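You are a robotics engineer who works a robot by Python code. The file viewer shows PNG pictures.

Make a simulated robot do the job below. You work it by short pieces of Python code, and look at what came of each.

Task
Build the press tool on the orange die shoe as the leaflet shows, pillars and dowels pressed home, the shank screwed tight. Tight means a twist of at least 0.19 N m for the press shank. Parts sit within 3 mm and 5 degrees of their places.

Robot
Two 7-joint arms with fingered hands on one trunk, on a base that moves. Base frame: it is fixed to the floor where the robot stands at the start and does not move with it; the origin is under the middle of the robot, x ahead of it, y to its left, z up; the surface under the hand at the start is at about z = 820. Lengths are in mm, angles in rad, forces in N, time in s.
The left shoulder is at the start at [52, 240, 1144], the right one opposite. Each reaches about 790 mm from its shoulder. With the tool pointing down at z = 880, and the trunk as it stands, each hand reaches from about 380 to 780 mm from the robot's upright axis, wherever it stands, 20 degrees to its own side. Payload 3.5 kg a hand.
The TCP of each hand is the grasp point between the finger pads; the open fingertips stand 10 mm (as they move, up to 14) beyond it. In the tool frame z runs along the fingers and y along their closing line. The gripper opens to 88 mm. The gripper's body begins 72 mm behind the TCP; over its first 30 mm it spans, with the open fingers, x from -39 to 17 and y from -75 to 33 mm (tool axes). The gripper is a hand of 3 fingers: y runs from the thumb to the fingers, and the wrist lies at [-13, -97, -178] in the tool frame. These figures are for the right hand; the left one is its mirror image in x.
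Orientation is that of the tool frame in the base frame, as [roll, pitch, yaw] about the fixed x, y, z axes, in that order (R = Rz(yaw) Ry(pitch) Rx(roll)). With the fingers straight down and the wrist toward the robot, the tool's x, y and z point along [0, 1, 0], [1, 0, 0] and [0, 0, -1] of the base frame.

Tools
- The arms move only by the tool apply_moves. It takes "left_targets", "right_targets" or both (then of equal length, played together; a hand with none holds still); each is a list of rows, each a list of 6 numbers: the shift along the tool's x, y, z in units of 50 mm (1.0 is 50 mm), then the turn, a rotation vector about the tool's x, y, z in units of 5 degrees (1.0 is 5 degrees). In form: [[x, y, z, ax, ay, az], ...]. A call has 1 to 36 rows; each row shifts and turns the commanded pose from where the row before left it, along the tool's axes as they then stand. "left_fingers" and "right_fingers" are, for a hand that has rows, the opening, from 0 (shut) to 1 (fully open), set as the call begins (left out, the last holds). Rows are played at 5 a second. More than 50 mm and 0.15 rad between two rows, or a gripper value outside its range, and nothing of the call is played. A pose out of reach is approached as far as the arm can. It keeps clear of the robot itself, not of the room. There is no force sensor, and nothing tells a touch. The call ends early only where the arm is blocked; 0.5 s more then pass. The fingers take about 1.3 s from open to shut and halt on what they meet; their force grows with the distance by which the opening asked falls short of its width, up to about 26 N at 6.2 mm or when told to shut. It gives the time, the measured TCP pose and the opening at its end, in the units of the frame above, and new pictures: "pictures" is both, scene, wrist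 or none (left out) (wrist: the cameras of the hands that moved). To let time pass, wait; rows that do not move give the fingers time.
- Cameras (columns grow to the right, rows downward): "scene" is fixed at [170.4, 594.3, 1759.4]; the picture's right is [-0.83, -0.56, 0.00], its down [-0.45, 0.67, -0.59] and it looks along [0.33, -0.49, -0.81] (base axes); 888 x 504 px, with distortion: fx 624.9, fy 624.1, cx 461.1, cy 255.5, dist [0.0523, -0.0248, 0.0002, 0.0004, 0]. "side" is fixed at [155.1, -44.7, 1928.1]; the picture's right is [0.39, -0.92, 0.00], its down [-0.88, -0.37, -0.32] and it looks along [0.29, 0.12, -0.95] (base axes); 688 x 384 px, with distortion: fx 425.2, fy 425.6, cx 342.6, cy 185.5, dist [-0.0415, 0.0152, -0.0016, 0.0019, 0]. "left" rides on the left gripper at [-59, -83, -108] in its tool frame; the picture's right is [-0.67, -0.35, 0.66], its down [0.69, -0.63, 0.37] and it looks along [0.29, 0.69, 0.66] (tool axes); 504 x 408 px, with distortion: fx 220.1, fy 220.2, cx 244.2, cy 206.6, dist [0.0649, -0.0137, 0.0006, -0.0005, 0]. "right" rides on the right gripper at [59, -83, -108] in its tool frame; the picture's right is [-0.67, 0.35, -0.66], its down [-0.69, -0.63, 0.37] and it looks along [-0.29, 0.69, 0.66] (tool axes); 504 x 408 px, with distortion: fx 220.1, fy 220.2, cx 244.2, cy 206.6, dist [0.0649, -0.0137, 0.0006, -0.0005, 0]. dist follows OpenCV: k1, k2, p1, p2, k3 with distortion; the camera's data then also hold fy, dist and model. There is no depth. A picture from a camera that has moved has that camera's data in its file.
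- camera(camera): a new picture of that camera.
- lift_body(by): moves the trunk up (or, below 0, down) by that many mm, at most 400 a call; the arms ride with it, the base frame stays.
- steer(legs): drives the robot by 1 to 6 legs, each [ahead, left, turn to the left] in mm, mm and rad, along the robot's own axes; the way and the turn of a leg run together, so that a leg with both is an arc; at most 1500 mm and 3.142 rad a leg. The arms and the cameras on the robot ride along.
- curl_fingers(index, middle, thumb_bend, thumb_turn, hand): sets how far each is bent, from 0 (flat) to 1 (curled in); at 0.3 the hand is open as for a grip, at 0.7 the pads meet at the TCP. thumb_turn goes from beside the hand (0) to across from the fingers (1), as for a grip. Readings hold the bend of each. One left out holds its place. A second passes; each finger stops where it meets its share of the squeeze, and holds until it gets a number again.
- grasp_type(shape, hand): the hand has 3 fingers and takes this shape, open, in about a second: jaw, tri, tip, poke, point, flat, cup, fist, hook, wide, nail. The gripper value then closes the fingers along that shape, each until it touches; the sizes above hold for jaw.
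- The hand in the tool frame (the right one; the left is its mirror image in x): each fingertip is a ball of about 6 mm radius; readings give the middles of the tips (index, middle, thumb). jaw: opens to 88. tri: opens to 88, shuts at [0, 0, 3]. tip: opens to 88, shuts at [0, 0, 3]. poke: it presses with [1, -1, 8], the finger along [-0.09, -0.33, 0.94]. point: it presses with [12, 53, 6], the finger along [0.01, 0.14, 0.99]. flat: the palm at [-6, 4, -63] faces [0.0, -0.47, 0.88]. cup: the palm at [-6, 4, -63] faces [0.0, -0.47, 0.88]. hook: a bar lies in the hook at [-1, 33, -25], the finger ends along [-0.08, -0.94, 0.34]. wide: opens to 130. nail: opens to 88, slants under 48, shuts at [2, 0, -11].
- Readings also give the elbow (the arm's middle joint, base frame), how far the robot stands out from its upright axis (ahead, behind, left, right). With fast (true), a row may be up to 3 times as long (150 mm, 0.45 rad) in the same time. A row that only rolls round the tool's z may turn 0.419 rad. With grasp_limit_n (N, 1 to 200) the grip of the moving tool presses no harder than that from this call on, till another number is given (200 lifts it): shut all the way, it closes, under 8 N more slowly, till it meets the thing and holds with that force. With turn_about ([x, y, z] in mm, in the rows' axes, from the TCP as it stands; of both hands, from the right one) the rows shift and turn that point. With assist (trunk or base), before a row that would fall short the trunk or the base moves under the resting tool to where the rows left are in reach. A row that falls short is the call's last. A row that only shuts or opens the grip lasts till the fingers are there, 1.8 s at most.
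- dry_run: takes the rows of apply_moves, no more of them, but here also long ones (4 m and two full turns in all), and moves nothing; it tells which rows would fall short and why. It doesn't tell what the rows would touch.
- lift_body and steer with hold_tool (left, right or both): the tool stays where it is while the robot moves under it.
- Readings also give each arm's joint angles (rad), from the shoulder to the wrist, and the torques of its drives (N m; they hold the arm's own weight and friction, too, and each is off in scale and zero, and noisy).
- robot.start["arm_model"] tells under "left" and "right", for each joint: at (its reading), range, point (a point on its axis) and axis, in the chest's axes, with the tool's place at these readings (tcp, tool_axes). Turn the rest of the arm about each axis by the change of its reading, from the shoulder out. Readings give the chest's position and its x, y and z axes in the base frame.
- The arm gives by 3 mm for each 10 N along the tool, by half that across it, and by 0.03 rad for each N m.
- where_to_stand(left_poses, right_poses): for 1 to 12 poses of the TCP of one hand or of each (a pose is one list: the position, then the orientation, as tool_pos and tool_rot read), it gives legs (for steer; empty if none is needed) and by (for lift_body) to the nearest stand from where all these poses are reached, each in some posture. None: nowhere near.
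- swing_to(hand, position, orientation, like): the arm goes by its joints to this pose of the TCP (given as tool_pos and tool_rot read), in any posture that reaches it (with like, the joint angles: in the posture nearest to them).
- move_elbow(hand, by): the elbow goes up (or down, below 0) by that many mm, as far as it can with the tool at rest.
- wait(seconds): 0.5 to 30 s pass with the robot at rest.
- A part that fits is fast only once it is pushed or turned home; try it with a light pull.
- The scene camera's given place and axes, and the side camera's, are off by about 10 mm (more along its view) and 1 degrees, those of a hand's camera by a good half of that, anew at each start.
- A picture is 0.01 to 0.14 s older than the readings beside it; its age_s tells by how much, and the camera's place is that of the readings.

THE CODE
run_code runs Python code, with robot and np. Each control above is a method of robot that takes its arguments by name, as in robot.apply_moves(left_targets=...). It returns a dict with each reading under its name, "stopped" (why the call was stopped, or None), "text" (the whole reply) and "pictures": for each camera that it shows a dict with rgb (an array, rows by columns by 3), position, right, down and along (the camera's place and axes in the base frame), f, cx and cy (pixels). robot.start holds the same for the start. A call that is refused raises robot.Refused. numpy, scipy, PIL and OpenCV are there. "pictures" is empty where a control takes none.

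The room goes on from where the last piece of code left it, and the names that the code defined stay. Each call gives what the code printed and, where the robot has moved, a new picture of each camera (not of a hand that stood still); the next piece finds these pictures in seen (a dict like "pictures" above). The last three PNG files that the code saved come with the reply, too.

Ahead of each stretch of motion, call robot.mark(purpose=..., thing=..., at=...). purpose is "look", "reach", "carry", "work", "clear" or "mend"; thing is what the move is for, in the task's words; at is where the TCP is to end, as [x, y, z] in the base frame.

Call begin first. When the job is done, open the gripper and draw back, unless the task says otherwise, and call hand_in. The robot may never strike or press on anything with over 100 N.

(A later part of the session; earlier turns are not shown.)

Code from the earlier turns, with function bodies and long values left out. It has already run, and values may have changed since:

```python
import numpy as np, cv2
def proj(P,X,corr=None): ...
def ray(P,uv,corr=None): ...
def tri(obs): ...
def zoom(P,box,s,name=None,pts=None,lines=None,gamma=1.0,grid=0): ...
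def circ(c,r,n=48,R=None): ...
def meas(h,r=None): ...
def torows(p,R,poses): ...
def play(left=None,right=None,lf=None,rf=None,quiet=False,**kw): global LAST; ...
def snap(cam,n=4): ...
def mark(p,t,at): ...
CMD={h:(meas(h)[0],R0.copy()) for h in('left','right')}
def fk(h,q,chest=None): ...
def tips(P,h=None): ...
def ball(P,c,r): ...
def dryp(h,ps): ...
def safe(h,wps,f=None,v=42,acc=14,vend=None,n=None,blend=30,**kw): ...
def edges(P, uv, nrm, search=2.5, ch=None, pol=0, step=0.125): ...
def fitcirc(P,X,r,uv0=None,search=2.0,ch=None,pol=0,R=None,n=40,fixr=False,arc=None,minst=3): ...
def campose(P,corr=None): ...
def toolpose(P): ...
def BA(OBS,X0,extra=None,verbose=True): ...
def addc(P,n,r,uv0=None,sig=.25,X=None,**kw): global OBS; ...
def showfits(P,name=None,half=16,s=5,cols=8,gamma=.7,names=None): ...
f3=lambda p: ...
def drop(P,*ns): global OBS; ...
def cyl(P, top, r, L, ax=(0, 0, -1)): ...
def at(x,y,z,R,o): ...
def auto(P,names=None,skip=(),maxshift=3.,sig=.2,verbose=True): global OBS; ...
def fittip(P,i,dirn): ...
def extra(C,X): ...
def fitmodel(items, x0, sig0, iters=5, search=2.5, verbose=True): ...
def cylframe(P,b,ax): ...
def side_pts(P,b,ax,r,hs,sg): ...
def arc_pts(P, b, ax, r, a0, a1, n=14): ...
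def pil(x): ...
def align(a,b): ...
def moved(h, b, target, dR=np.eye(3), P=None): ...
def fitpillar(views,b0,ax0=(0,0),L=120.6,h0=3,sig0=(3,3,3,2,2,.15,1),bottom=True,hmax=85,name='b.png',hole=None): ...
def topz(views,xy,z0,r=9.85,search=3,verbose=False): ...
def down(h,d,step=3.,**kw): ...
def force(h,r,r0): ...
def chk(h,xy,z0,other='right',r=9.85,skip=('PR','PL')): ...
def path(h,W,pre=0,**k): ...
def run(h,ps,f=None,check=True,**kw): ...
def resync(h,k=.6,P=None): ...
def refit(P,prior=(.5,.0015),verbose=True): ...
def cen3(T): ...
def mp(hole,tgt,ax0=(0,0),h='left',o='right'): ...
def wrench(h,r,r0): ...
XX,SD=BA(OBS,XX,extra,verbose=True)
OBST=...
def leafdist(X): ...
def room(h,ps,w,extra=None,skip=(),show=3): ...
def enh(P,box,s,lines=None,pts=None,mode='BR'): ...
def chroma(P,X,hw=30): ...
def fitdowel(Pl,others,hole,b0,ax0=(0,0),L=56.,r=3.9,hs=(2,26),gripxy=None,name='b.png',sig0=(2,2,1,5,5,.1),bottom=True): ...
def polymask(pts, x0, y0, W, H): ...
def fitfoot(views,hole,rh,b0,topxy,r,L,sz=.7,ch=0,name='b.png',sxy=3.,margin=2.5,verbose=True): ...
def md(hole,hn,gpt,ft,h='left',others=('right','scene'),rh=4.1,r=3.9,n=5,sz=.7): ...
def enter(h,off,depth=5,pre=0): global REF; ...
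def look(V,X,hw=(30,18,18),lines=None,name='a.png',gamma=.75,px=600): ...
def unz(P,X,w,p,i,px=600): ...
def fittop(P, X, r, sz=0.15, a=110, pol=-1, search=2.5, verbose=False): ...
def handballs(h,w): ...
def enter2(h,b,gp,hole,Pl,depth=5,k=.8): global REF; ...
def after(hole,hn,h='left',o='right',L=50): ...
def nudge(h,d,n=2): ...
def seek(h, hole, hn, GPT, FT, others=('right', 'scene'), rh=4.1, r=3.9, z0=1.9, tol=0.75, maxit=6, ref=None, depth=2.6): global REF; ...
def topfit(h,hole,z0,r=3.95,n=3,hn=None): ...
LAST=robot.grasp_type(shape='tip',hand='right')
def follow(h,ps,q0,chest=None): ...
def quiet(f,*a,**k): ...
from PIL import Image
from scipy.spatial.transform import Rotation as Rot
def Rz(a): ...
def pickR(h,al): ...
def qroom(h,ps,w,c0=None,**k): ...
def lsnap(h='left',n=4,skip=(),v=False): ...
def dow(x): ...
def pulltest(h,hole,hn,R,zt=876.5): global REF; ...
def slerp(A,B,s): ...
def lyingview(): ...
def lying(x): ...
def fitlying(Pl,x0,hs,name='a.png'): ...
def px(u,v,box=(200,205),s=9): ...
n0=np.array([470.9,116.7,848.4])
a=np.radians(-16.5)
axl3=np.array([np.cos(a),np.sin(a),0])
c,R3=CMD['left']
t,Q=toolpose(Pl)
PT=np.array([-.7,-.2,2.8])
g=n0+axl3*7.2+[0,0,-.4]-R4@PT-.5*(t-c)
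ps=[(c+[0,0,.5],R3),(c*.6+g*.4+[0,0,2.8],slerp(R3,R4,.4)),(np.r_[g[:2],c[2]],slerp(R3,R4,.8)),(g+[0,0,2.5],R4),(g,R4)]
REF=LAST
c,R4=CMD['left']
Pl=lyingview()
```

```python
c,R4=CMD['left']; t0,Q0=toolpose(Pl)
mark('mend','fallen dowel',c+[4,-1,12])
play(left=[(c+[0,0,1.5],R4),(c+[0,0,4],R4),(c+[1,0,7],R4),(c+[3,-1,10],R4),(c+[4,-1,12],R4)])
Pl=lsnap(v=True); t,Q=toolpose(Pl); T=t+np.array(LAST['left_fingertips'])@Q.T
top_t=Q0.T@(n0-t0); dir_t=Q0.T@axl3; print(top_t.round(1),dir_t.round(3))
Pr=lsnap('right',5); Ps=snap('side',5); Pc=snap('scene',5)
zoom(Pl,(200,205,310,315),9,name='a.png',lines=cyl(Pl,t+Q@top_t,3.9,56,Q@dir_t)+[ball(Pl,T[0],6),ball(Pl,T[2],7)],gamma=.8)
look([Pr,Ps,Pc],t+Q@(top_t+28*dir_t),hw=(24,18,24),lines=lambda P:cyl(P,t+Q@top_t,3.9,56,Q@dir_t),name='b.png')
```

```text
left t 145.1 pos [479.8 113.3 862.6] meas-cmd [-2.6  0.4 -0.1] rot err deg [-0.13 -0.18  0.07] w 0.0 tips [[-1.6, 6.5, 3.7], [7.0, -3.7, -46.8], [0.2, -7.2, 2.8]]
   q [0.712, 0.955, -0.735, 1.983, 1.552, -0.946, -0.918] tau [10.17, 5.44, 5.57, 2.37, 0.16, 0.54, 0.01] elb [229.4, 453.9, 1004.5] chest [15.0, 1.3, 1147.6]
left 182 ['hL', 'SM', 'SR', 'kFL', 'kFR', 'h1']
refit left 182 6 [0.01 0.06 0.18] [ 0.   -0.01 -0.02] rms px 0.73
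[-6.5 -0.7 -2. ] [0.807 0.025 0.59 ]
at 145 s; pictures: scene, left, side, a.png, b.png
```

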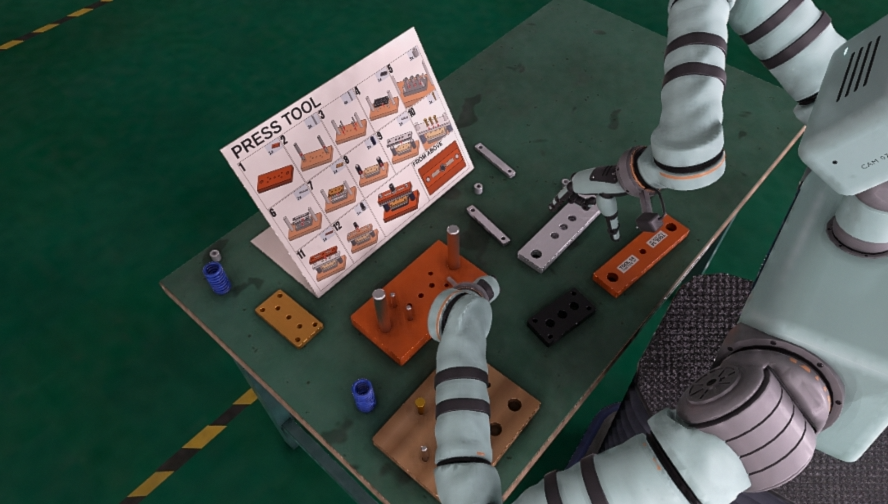

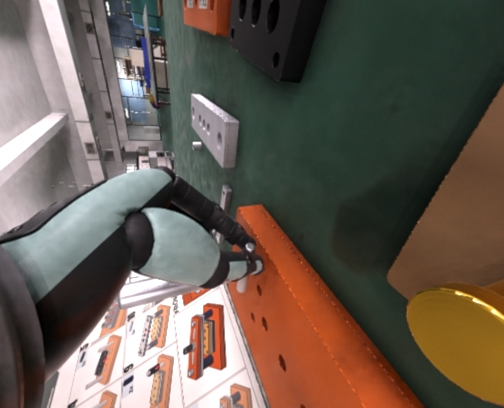

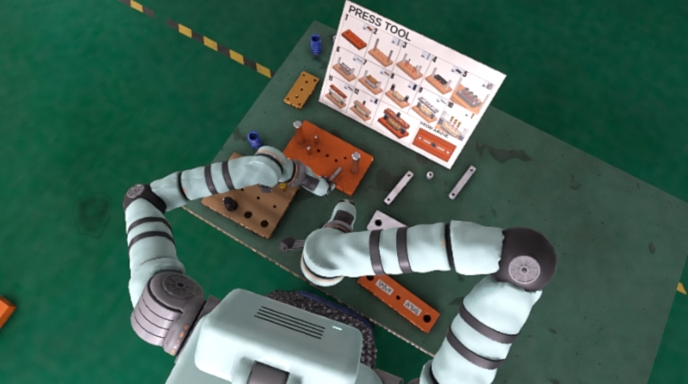

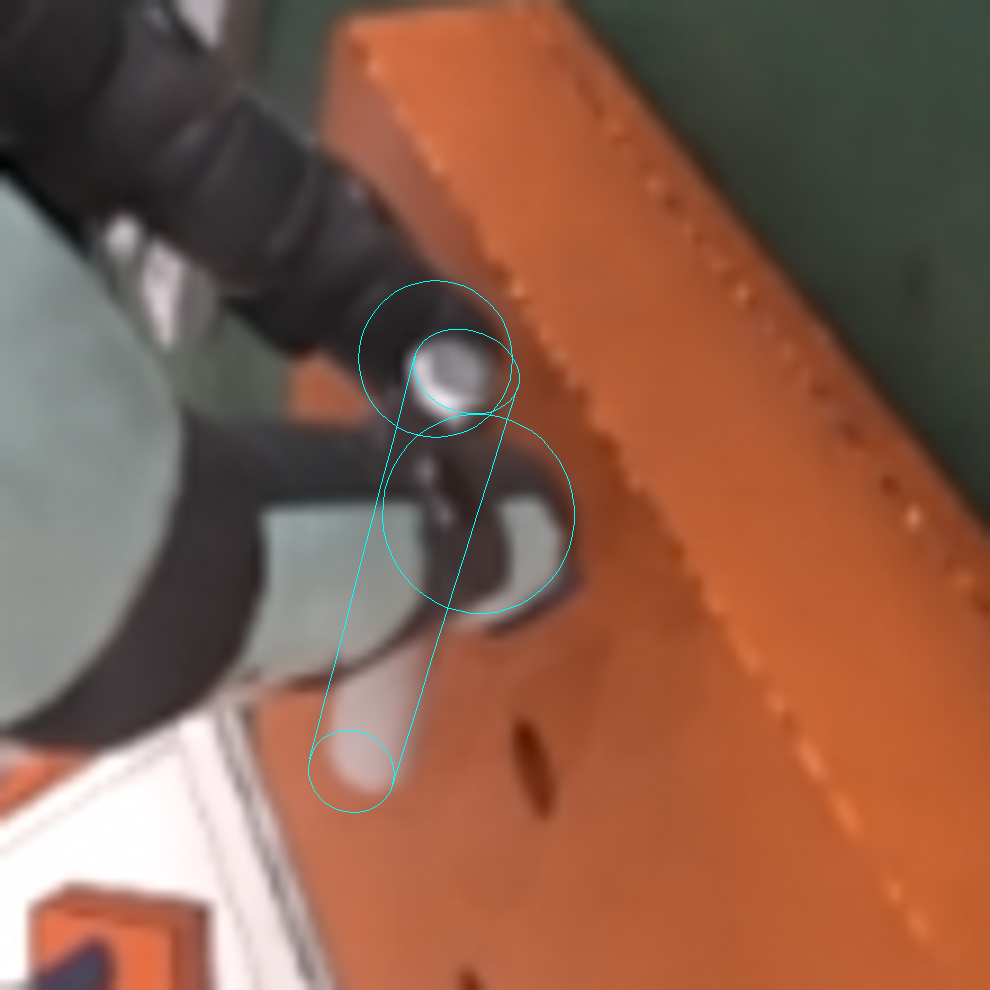

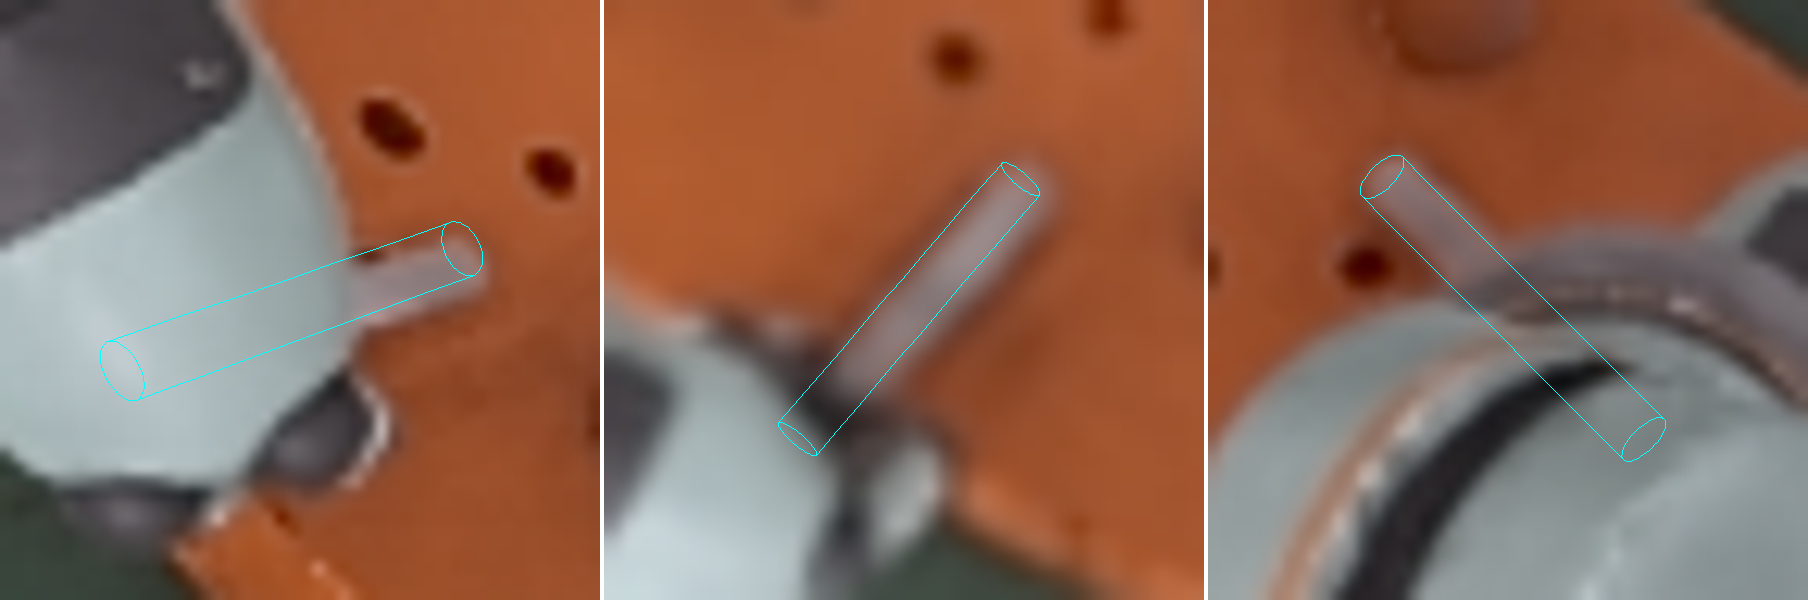

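```python
def held(x,t,Q):
    d=np.array([np.sin(np.radians(x[3])),x[4]/100,np.cos(np.radians(x[3]))]); d/=np.linalg.norm(d); return t+Q@x[:3],Q@d
def hs_(a,b): return np.arange(a,b,1.5)
it=[]
for P,h1,sg_ in ((Pl,hs_(42,54),.3),(Pr,hs_(40,54),.3),(Ps,hs_(16,53),.4),(Pc,hs_(38,54),.4)):
    for sg in(1,-1): it.append((P,lambda P,x,sg=sg,h1=h1:side_pts(P,*held(x,t,Q),3.9,h1,sg),dict(minst=3,search=2.2,sig=sg_)))
# top end from the left picture
o,d=ray(Pl,px(452,370)); 
def fit_held(it,uv_top,x0):
    x=np.array(x0,float)
    x,E=fitmodel(it,x,[.5,.5,.5,4,5]); return x
tt=Q.T@(o-t); dd=Q.T@d; top_t=tt+dd*((0.0-tt[1])/dd[1]); print('top',top_t)
x=fit_held(it,None,[*top_t,51.5,5]); b_,d_=held(x,t,Q); top_t=x[:3]; dir_t=Q.T@d_; foot_t=top_t+56*dir_t; print(top_t.round(2),dir_t.round(3),foot_t.round(2))
look([Pl,Pr,Ps],b_+28*d_,hw=(40,24,18),lines=lambda P:cyl(P,b_,3.9,56,d_),name='b.png')
c,R4=CMD['left']; hole=XX['DNR']
Ru=align(R4@dir_t,np.array([0,0,-1.]))@R4
for az in (-85,-76,-66):
    Ri=Rz(az-np.degrees(np.arctan2(Ru[1,2],Ru[0,2])))@Ru
    f0=c+R4@foot_t; f1=hole+[0,0,7.]; ps=[]; N=26
    for i in range(1,N+1):
        s=i/N; s=s*s*(3-2*s)*.6+s*.4; Rr=slerp(R4,Ri,s); f=f0+(f1-f0)*s+[0,0,10*np.sin(np.pi*s)]; ps.append((f-Rr@foot_t,Rr))
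    print(az,np.degrees(Rot.from_matrix(Ri@R4.T).magnitude()),max(Rot.from_matrix(a[1]@b[1].T).magnitude() for a,b in zip(ps[1:],ps[:-1])),dryp('left',ps),follow('left',ps,LAST['left_joint angles'])[-1].round(2)); room('left',ps,6,show=4)
```

```text
top [-5.57062021  0.         -2.2487776 ]
fit [-5.3   0.09 -2.62 50.81  4.31] sd [0.58 0.34 0.67 0.73 0.78]
    left 8 / 8 med 0.65 mad 0.65
    left 8 / 8 med 0.35 mad 0.35
    right 10 / 10 med -0.04 mad 0.04
    right 10 / 10 med 0.03 mad 0.09
    side 25 / 25 med -0.16 mad 0.16
    side 25 / 25 med -0.20 mad 0.20
    scene 11 / 11 med -0.07 mad 0.09
    scene 11 / 11 med -0.29 mad 0.29
[-5.3   0.09 -2.62] [0.774 0.043 0.631] [38.06  2.51 32.73]
-85 133.7078220086506 0.11652275728286195 every row is in reach [ 0.5   0.66 -0.37  1.94  1.08 -1.08  1.45]
room [('pilR', 12.5), ('pu1', 26.0), ('pilL', 31.9), ('pu2', 42.6)]
-76 139.76691447243056 0.12180309279282006 every row is in reach [ 0.42  0.44 -0.24  2.01  0.89 -1.28  1.55]
room [('pilR', 14.1), ('pu1', 25.9), ('pilL', 36.8), ('pu2', 42.6)]
-66 146.6609841577211 0.12781108841014677 every row is in reach [ 0.35  0.15 -0.13  2.07  0.65 -1.44  1.55]
room [('pilR', 15.7), ('pu1', 25.8), ('pu2', 42.5), ('DNL', 43.0)]
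at 145 s; pictures: scene, side, b.png
```

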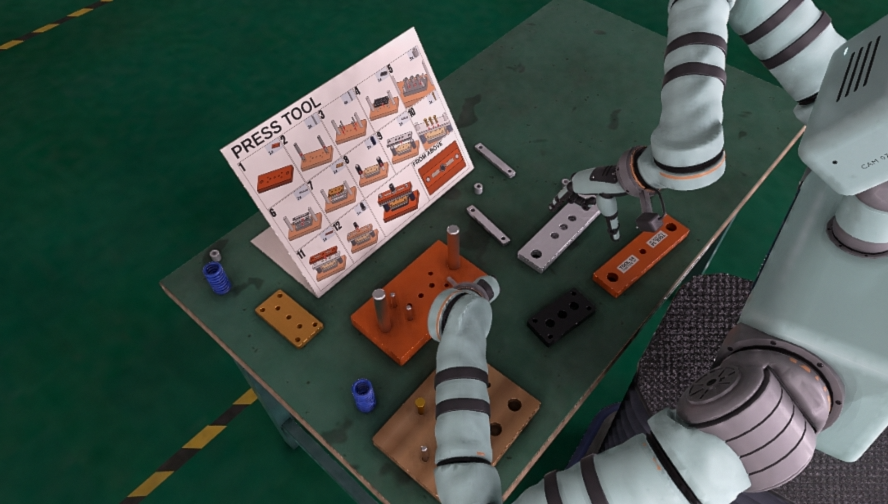

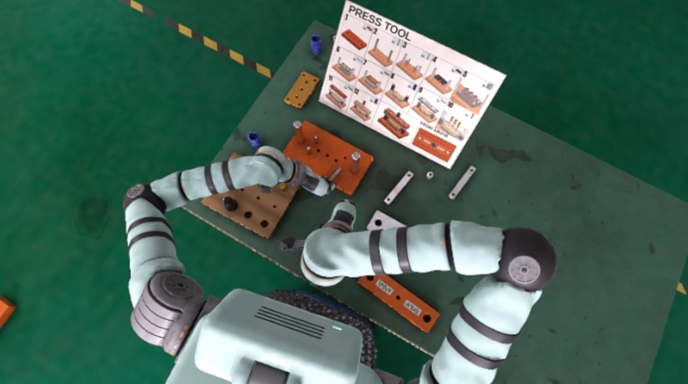

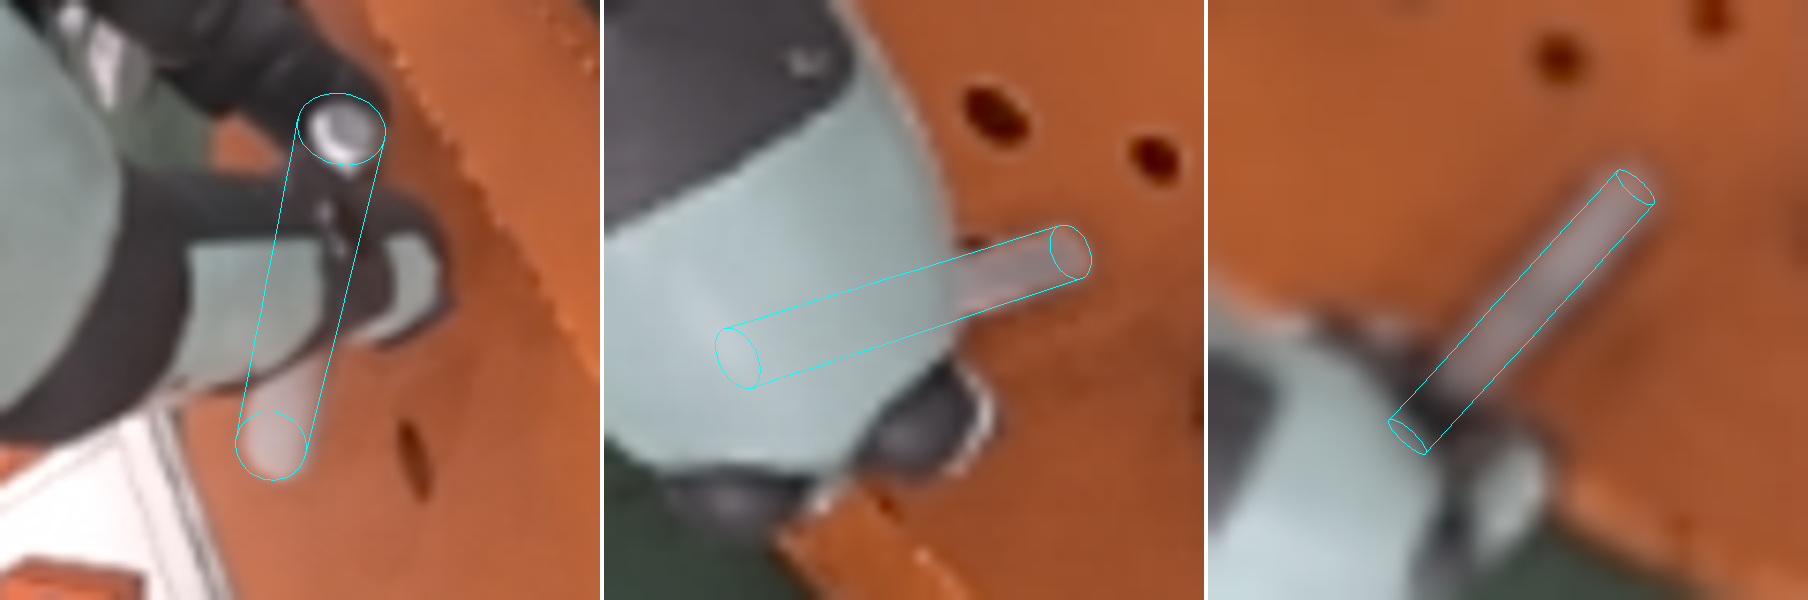

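```python
def armroom(h,Qs,r=52):
    out={}
    for q in Qs:
        p,Rr,pts,axs=fk(h,q); e=pts[3]; w=p+Rr@[13 if h=='left' else -13,-97,-178]
        X=e+np.linspace(0,1,10)[:,None]*(w-e)
        for n,(x,y,z,rr) in OBST.items():
            dr=np.hypot(X[:,0]-x,X[:,1]-y)-rr; dz=X[:,2]-z; d=np.where((dr>0)&(dz>0),np.hypot(dr,dz),np.maximum(dr,dz))-r; out[n]=min(out.get(n,1e9),d.min())
    print('forearm room',[(n,round(float(d))) for n,d in sorted(out.items(),key=lambda a:a[1])[:3]],'elbow end',e.round())
print(fk('left',LAST['left_joint angles'])[2][3].round(),LAST['left_elbow'])
az=-82
Ri=Rz(az-np.degrees(np.arctan2(Ru[1,2],Ru[0,2])))@Ru
f0=c+R4@foot_t; f1=hole+[0,0,7.]; ps=[]; N=24
for i in range(1,N+1):
    s=i/N; s=s*s*(3-2*s)*.6+s*.4; Rr=slerp(R4,Ri,s); f=f0+(f1-f0)*s+[-3*np.sin(np.pi*s),5*np.sin(np.pi*s),10*np.sin(np.pi*s)]; ps.append((f-Rr@foot_t,Rr))
armroom('left',follow('left',ps,LAST['left_joint angles'])); room('left',ps,6,show=4)
print(robot.dry_run(left_targets=torows(*CMD['left'],ps))['text'][:600])
```

```text
[ 227.  451. 1004.] [229.4, 453.9, 1004.5]
forearm room [('sh', 23), ('pu2', 75), ('d4', 76)] elbow end [187. 388. 913.]
room [('pilR', 18.3), ('pu1', 26.1), ('pilL', 33.1), ('pu2', 42.6)]
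every row is in reach
left fingertips at the last pose, as now bent (base frame): [[533.0, 105.0, 900.0], [517.0, 147.0, 926.0], [518.0, 104.0, 900.0]]
at 145 s; pictures: scene, side
```

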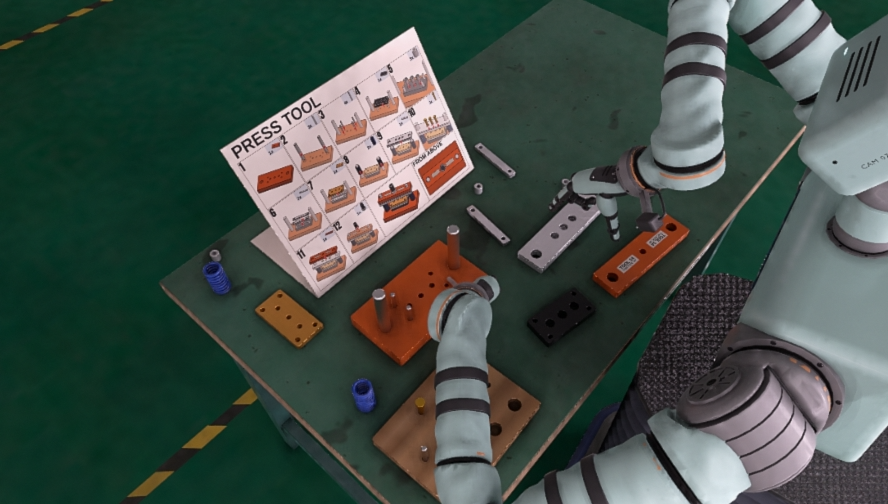

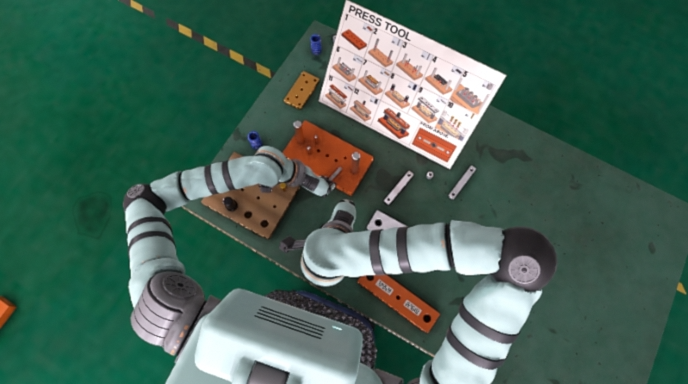

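```python
mark('mend','fallen dowel',ps[-1][0])
play(left=ps[:16]); Qs=follow('left',ps[16:],LAST['left_joint angles']); armroom('left',Qs)
e=fk('left',Qs[-1])[2][3]
if e[2]>900 and LAST['left_fingertips'][0][1]-LAST['left_fingertips'][2][1]>11:
    play(left=ps[16:]); armroom('left',[LAST['left_joint angles']])
SKIP=['PR','PL','DFL','DNL']
Pl=lsnap(v=True,skip=['DNR']); t,Q=toolpose(Pl); T=t+np.array(LAST['left_fingertips'])@Q.T; REF=LAST
Pr=lsnap('right',5,skip=['DNR']); Ps=snap('side',5); Pc=snap('scene',5)
zoom(Pl,(200,205,310,315),9,name='a.png',lines=cyl(Pl,t+Q@top_t,3.9,56,Q@dir_t)+[proj(Pl,circ(hole,4.1))],gamma=.8)
look([Pr,Ps,Pc],t+Q@(top_t+28*dir_t),hw=(24,18,24),lines=lambda P:cyl(P,t+Q@top_t,3.9,56,Q@dir_t),name='b.png')
```

```text
left t 148.8 pos [502.1  98.3 906.2] meas-cmd [-1.8  1.2  0.5] rot err deg [-0.28 -0.06 -0.09] w 0.0 tips [[-1.6, 6.5, 3.7], [7.0, -3.7, -46.8], [0.2, -7.2, 2.8]]
   q [0.531, 0.77, -0.454, 2.009, 1.157, -0.935, 0.82] tau [9.16, 5.07, 4.88, 2.88, 0.05, 0.66, 0.04] elb [198.4, 426.2, 948.6] chest [15.0, 1.2, 1147.3]
forearm room [('sh', 23), ('pu2', 74), ('d4', 75)] elbow end [187. 388. 912.]
left t 150.6 pos [526.7 108.1 901.2] meas-cmd [ 0.5  1.5 -0.5] rot err deg [ 0.3  -0.1  -0.22] w 0.0 tips [[-1.6, 6.5, 3.7], [7.0, -3.7, -46.8], [0.2, -7.2, 2.8]]
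   q [0.473, 0.602, -0.332, 1.977, 1.014, -1.148, 1.504] tau [9.79, 3.43, 4.14, 3.92, 0.06, 0.6, -0.04] elb [187.3, 390.8, 914.4] chest [15.0, 1.1, 1147.3]
forearm room [('sh', 25), ('pu2', 77), ('d4', 77)] elbow end [187. 389. 913.]
left 186 ['r1F', 'r1N', 'r2N', 'y1', 'y2', 'yFL']
refit left 186 6 [ 0.59 -0.06 -0.53] [0.01 0.04 0.02] rms px 0.14
at 151 s; pictures: scene, left, side, a.png, b.png
```

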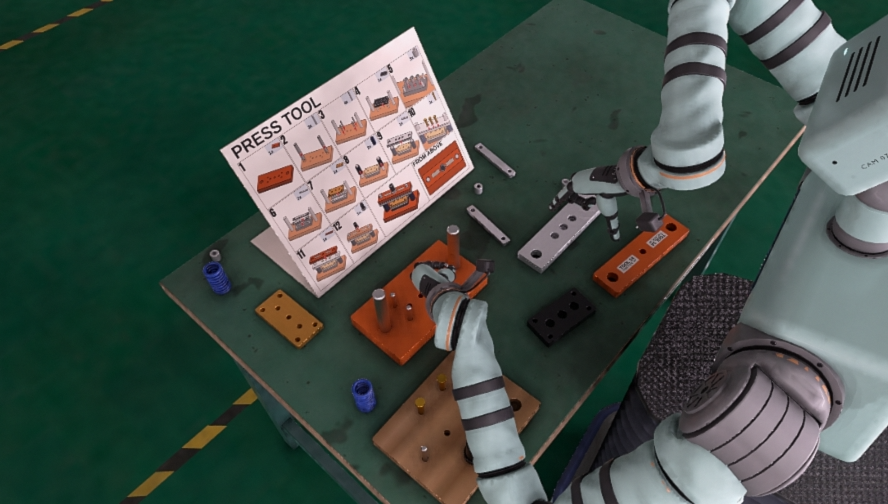

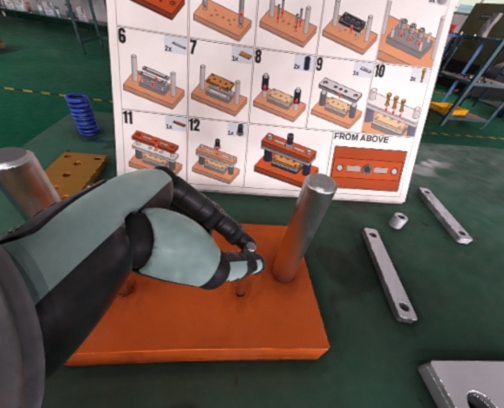

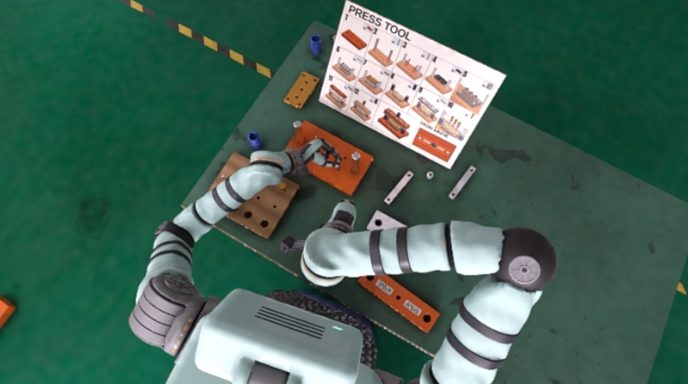

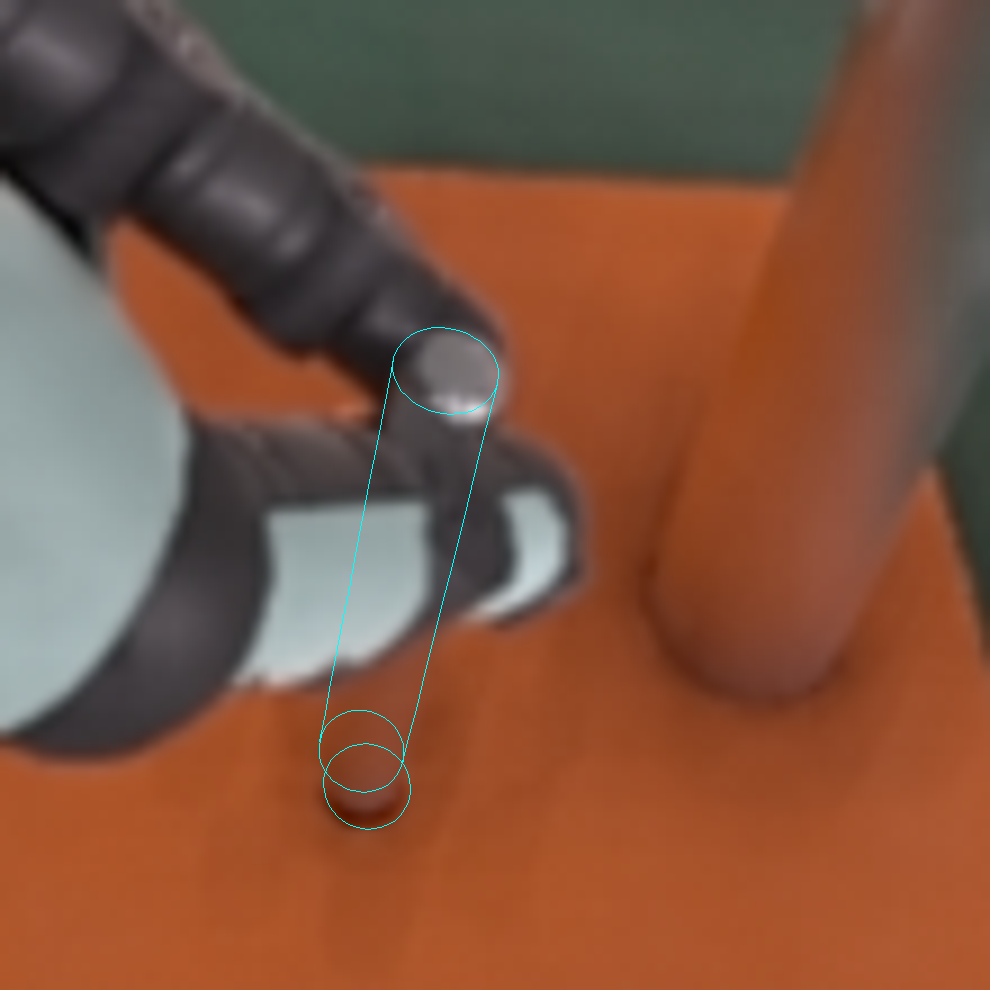

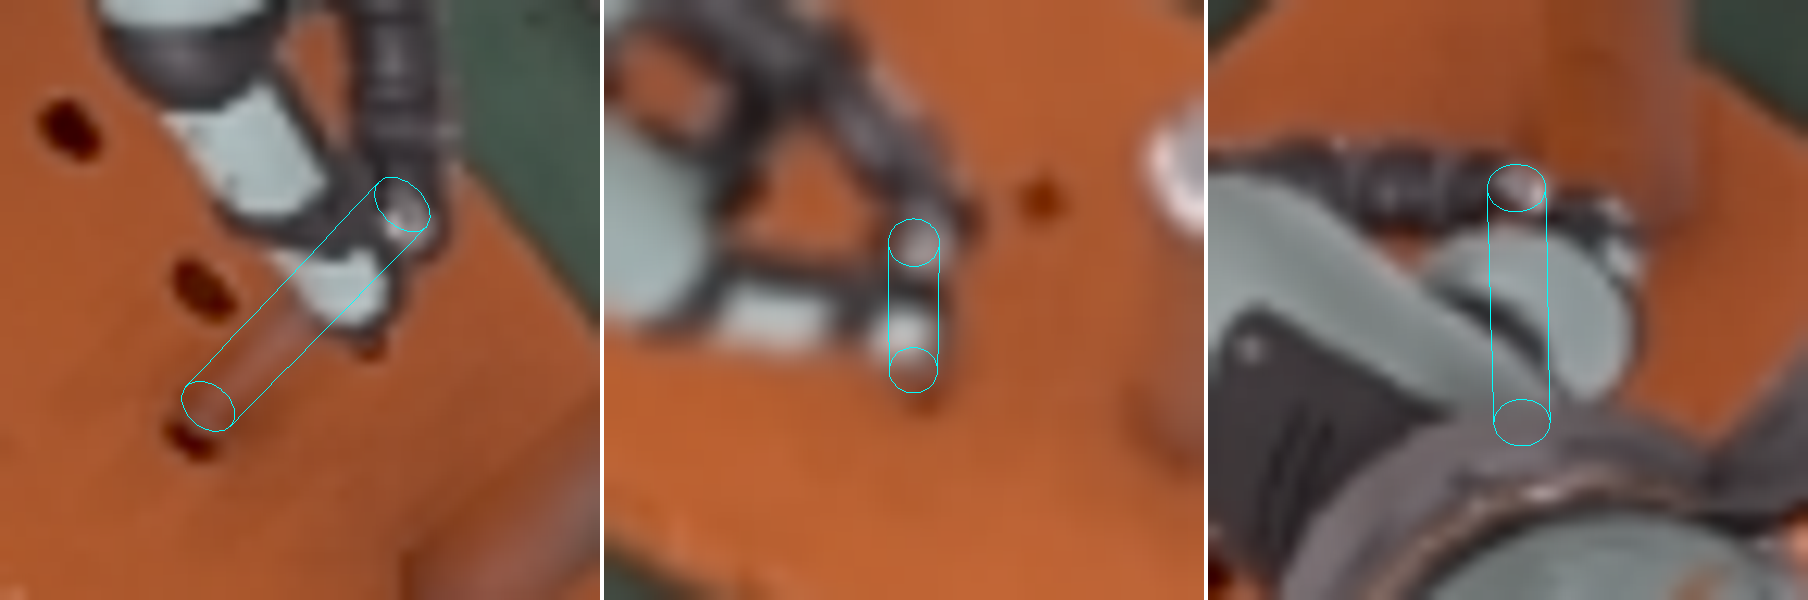

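```python
uL=px(457,372); uR=proj(Pr,t+Q@(top_t+28*dir_t)).round()-24+np.array([408,215])/12.5-.5
top,res=tri([(Pl,uL),(Pr,uR)]); print('top',(top-hole).round(2),res,'tool',(Q.T@(top-t)).round(2))
for sz in (.7,3):
    b=fitfoot([Pl,Pr],hole,4.1,t+Q@(foot_t-1.0*dir_t),top,3.9,40,sz=sz); print('tool',(Q.T@(b-t)).round(2),'len',np.linalg.norm(top-b).round(1),'lean',((top-b)/(top-b)[2]*100)[:2].round(1))
print(campose(Pl)[0],campose(Pr)[0])
```

```text
top [ 0.77 -0.14 61.42] [ 0.   -0.01 -0.02  0.01] tool [-5.    0.85 -0.57]
foot-hole [-2.45  1.22  7.74] sd [0.34 0.16 0.57] views [-0.32 -0.32  0.87 -0.04 -0.04  0.59] cost 42/227
tool [37.76  0.1  32.06] len 53.8 lean [ 6.  -2.5]
foot-hole [-2.26  1.16  7.41] sd [0.5  0.21 0.89] views [-0.33 -0.31  0.88 -0.02 -0.06  0.58] cost 42/227
tool [37.96  0.28 32.33] len 54.1 lean [ 5.6 -2.4]
[ 440.85687535  139.63117672 1022.79849083] [ 256.02432061   88.81226549 1174.0994628 ]
at 151 s; pictures: b.png
```

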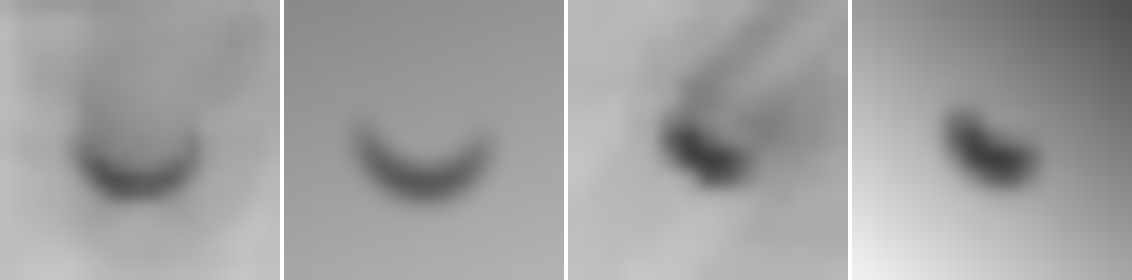

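```python
FT=Q.T@(b-t); GPT=Q.T@(top+(b-top)*8/54-t)
ax=(top-b)/np.linalg.norm(top-b); dR=slerp(np.eye(3),align(ax,np.array([0,0,1.])),.85)
c2,R2=moved('left',b,hole+[0,0,3.3],dR,Pl); c,R=CMD['left']
c2=c2+.3*(t-c)*[1,1,0]
mark('mend','fallen dowel',c2)
ps=[(c+(c2-c)*s,slerp(R,R2,s)) for s in(.4,.8,1)]
run('left',ps,quiet=True); print(LAST['left_fingertips'],force('left',LAST,REF))
if abs(force('left',LAST,REF)[2])<1.0: REF=LAST
ok,V=seek('left',hole,'DNR',GPT,FT,others=('right',),maxit=4)
print(ok,LAST['left_fingertips'])
V=after(hole,'DNR')
```

```text
[[-1.6, 6.5, 3.7], [7.0, -3.7, -46.8], [0.2, -7.2, 2.8]] [-0.8  0.5  0.7]
0 F [0. 0. 0.] foot [-0.84 -0.92  3.35] free foot [-1.03 -1.25  2.96]
   move [ 0.67  0.73 -0.29]
1 F [ 1.  -0.4 -0.3] foot [0.26 0.61 2.99] free foot [-0.24  0.33  2.9 ]
   move [-0.1  -0.24 -3.65]
2 in: F [0.1 0.1 0.1] free [-0.67 -0.11 -0.01]
True [[-1.6, 6.5, 3.7], [7.0, -3.7, -46.8], [0.2, -7.2, 2.8]]
at 153 s; pictures: scene, left, side, b.png, a.png
```

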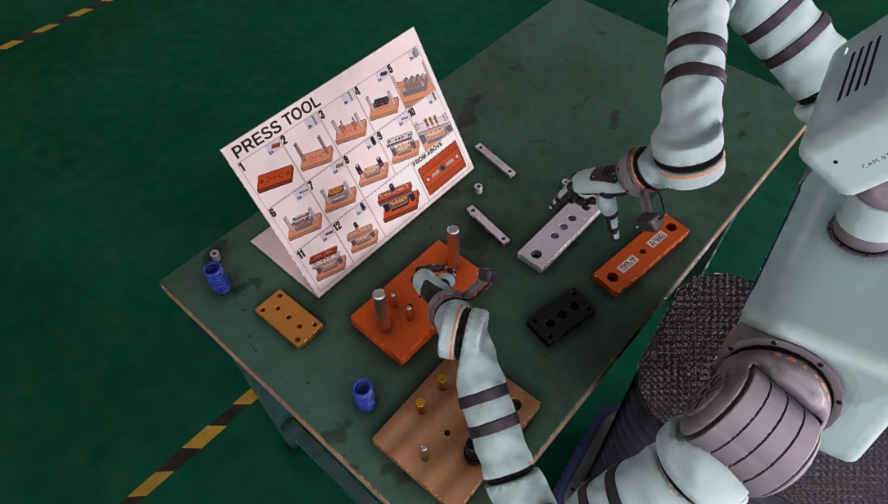

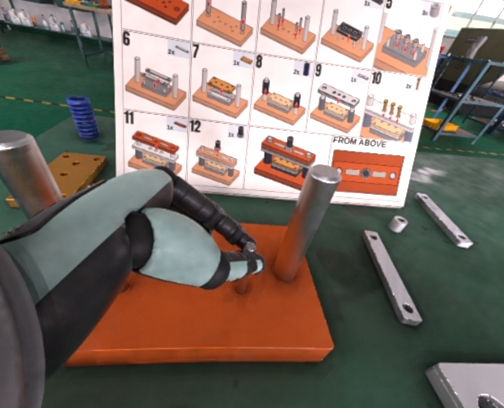

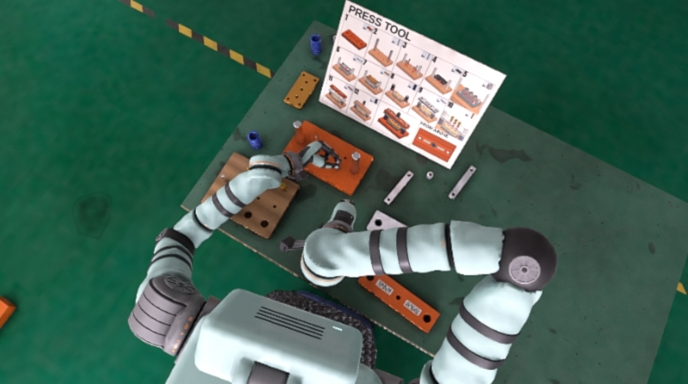

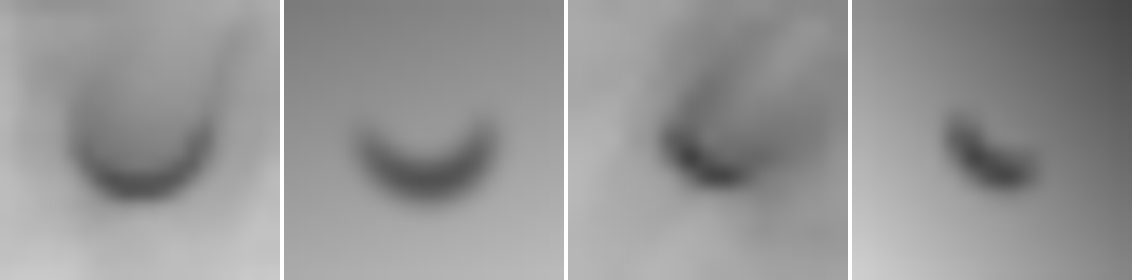

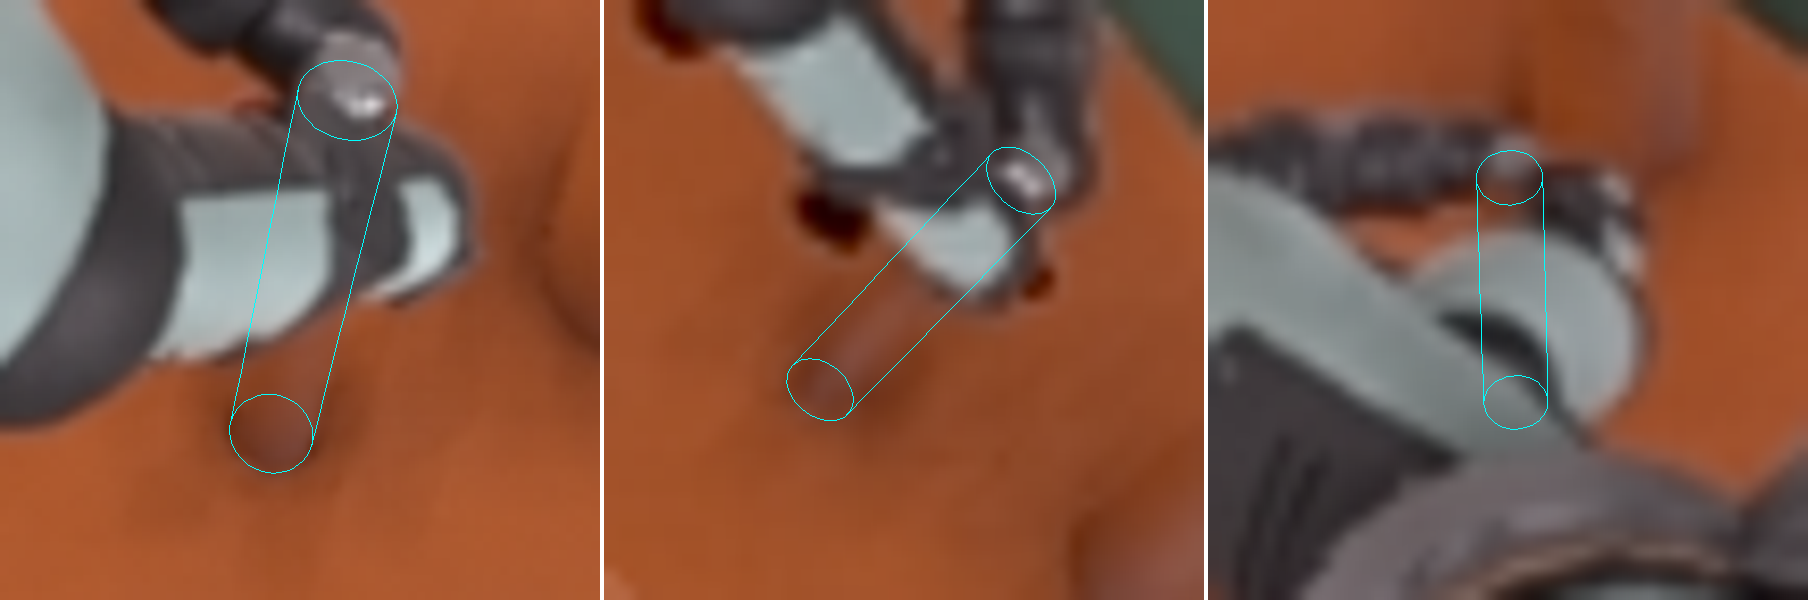

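```python
c,R=CMD['left']
ps=[(c+np.array([.3,0,0])*min(1,(i+1)/2)-[0,0,2.4*(i+1)],R) for i in range(5)]
print(LAST['left_elbow']); armroom('left',[LAST['left_joint angles']]); armroom('left',follow('left',ps,LAST['left_joint angles'])); room('left',ps,20)
P=snap('side',3); P2=snap('right',3)
Image.fromarray(np.clip(P2['rgb'],0,255).astype(np.uint8)).resize((1260,1020),Image.LANCZOS).save('a.png')
```

```text
[174.5, 384.3, 905.0]
forearm room [('sh', 19), ('pu2', 66), ('pu1', 69)] elbow end [172. 384. 904.]
forearm room [('sh', 11), ('pu2', 53), ('pu1', 55)] elbow end [170. 381. 901.]
room [('DNL', 27.2), ('pilR', 28.7), ('pilL', 32.3)]
at 153 s; pictures: a.png
```

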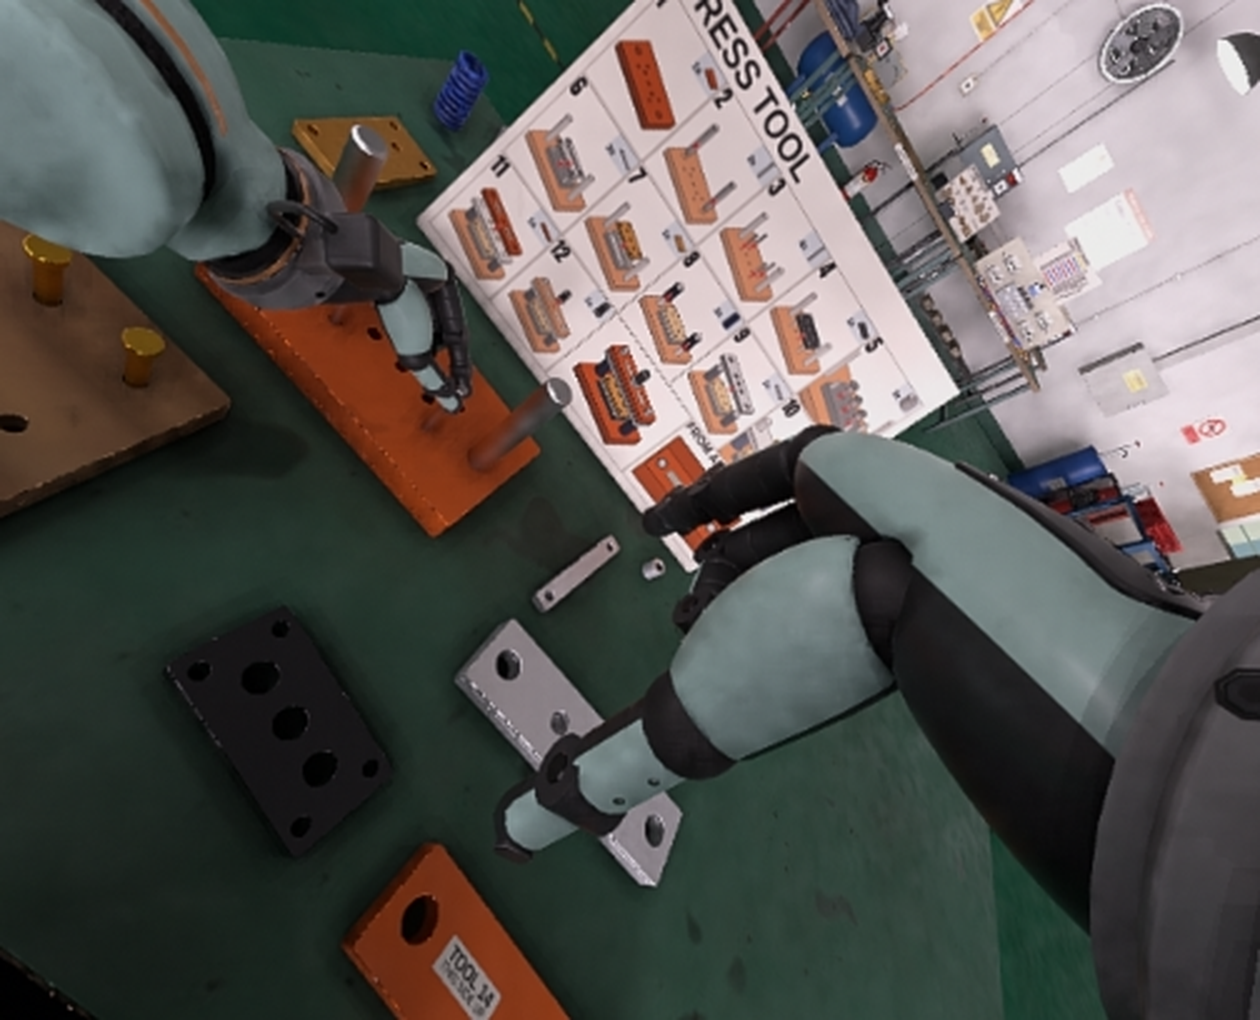

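```python
mark('mend','fallen dowel',ps[-1][0])
play(left=ps); print(force('left',LAST,REF))
V=after(hole,'DNR',L=41); Pl=V[0]; t,Q=toolpose(Pl); print('free foot',(t+Q@FT-hole).round(2))
```

```text
left t 154.4 pos [526.  108.1 882.7] meas-cmd [-0.9  0.8  1. ] rot err deg [-0.12 -0.21 -0.2 ] w 0.0 tips [[-1.6, 6.5, 3.7], [7.0, -3.7, -46.8], [-1.0, -7.8, 2.9]]
   q [0.407, 0.564, -0.325, 1.944, 0.955, -1.018, 1.386] tau [7.22, 3.53, 2.95, 3.06, -0.03, 0.03, -0.06] elb [166.7, 380.5, 901.5] chest [15.8, 1.6, 1147.6]
[ 1.9 -0.7  2.5]
free foot [ -0.77   0.66 -11.9 ]
at 154 s; pictures: scene, left, side, a.png
```

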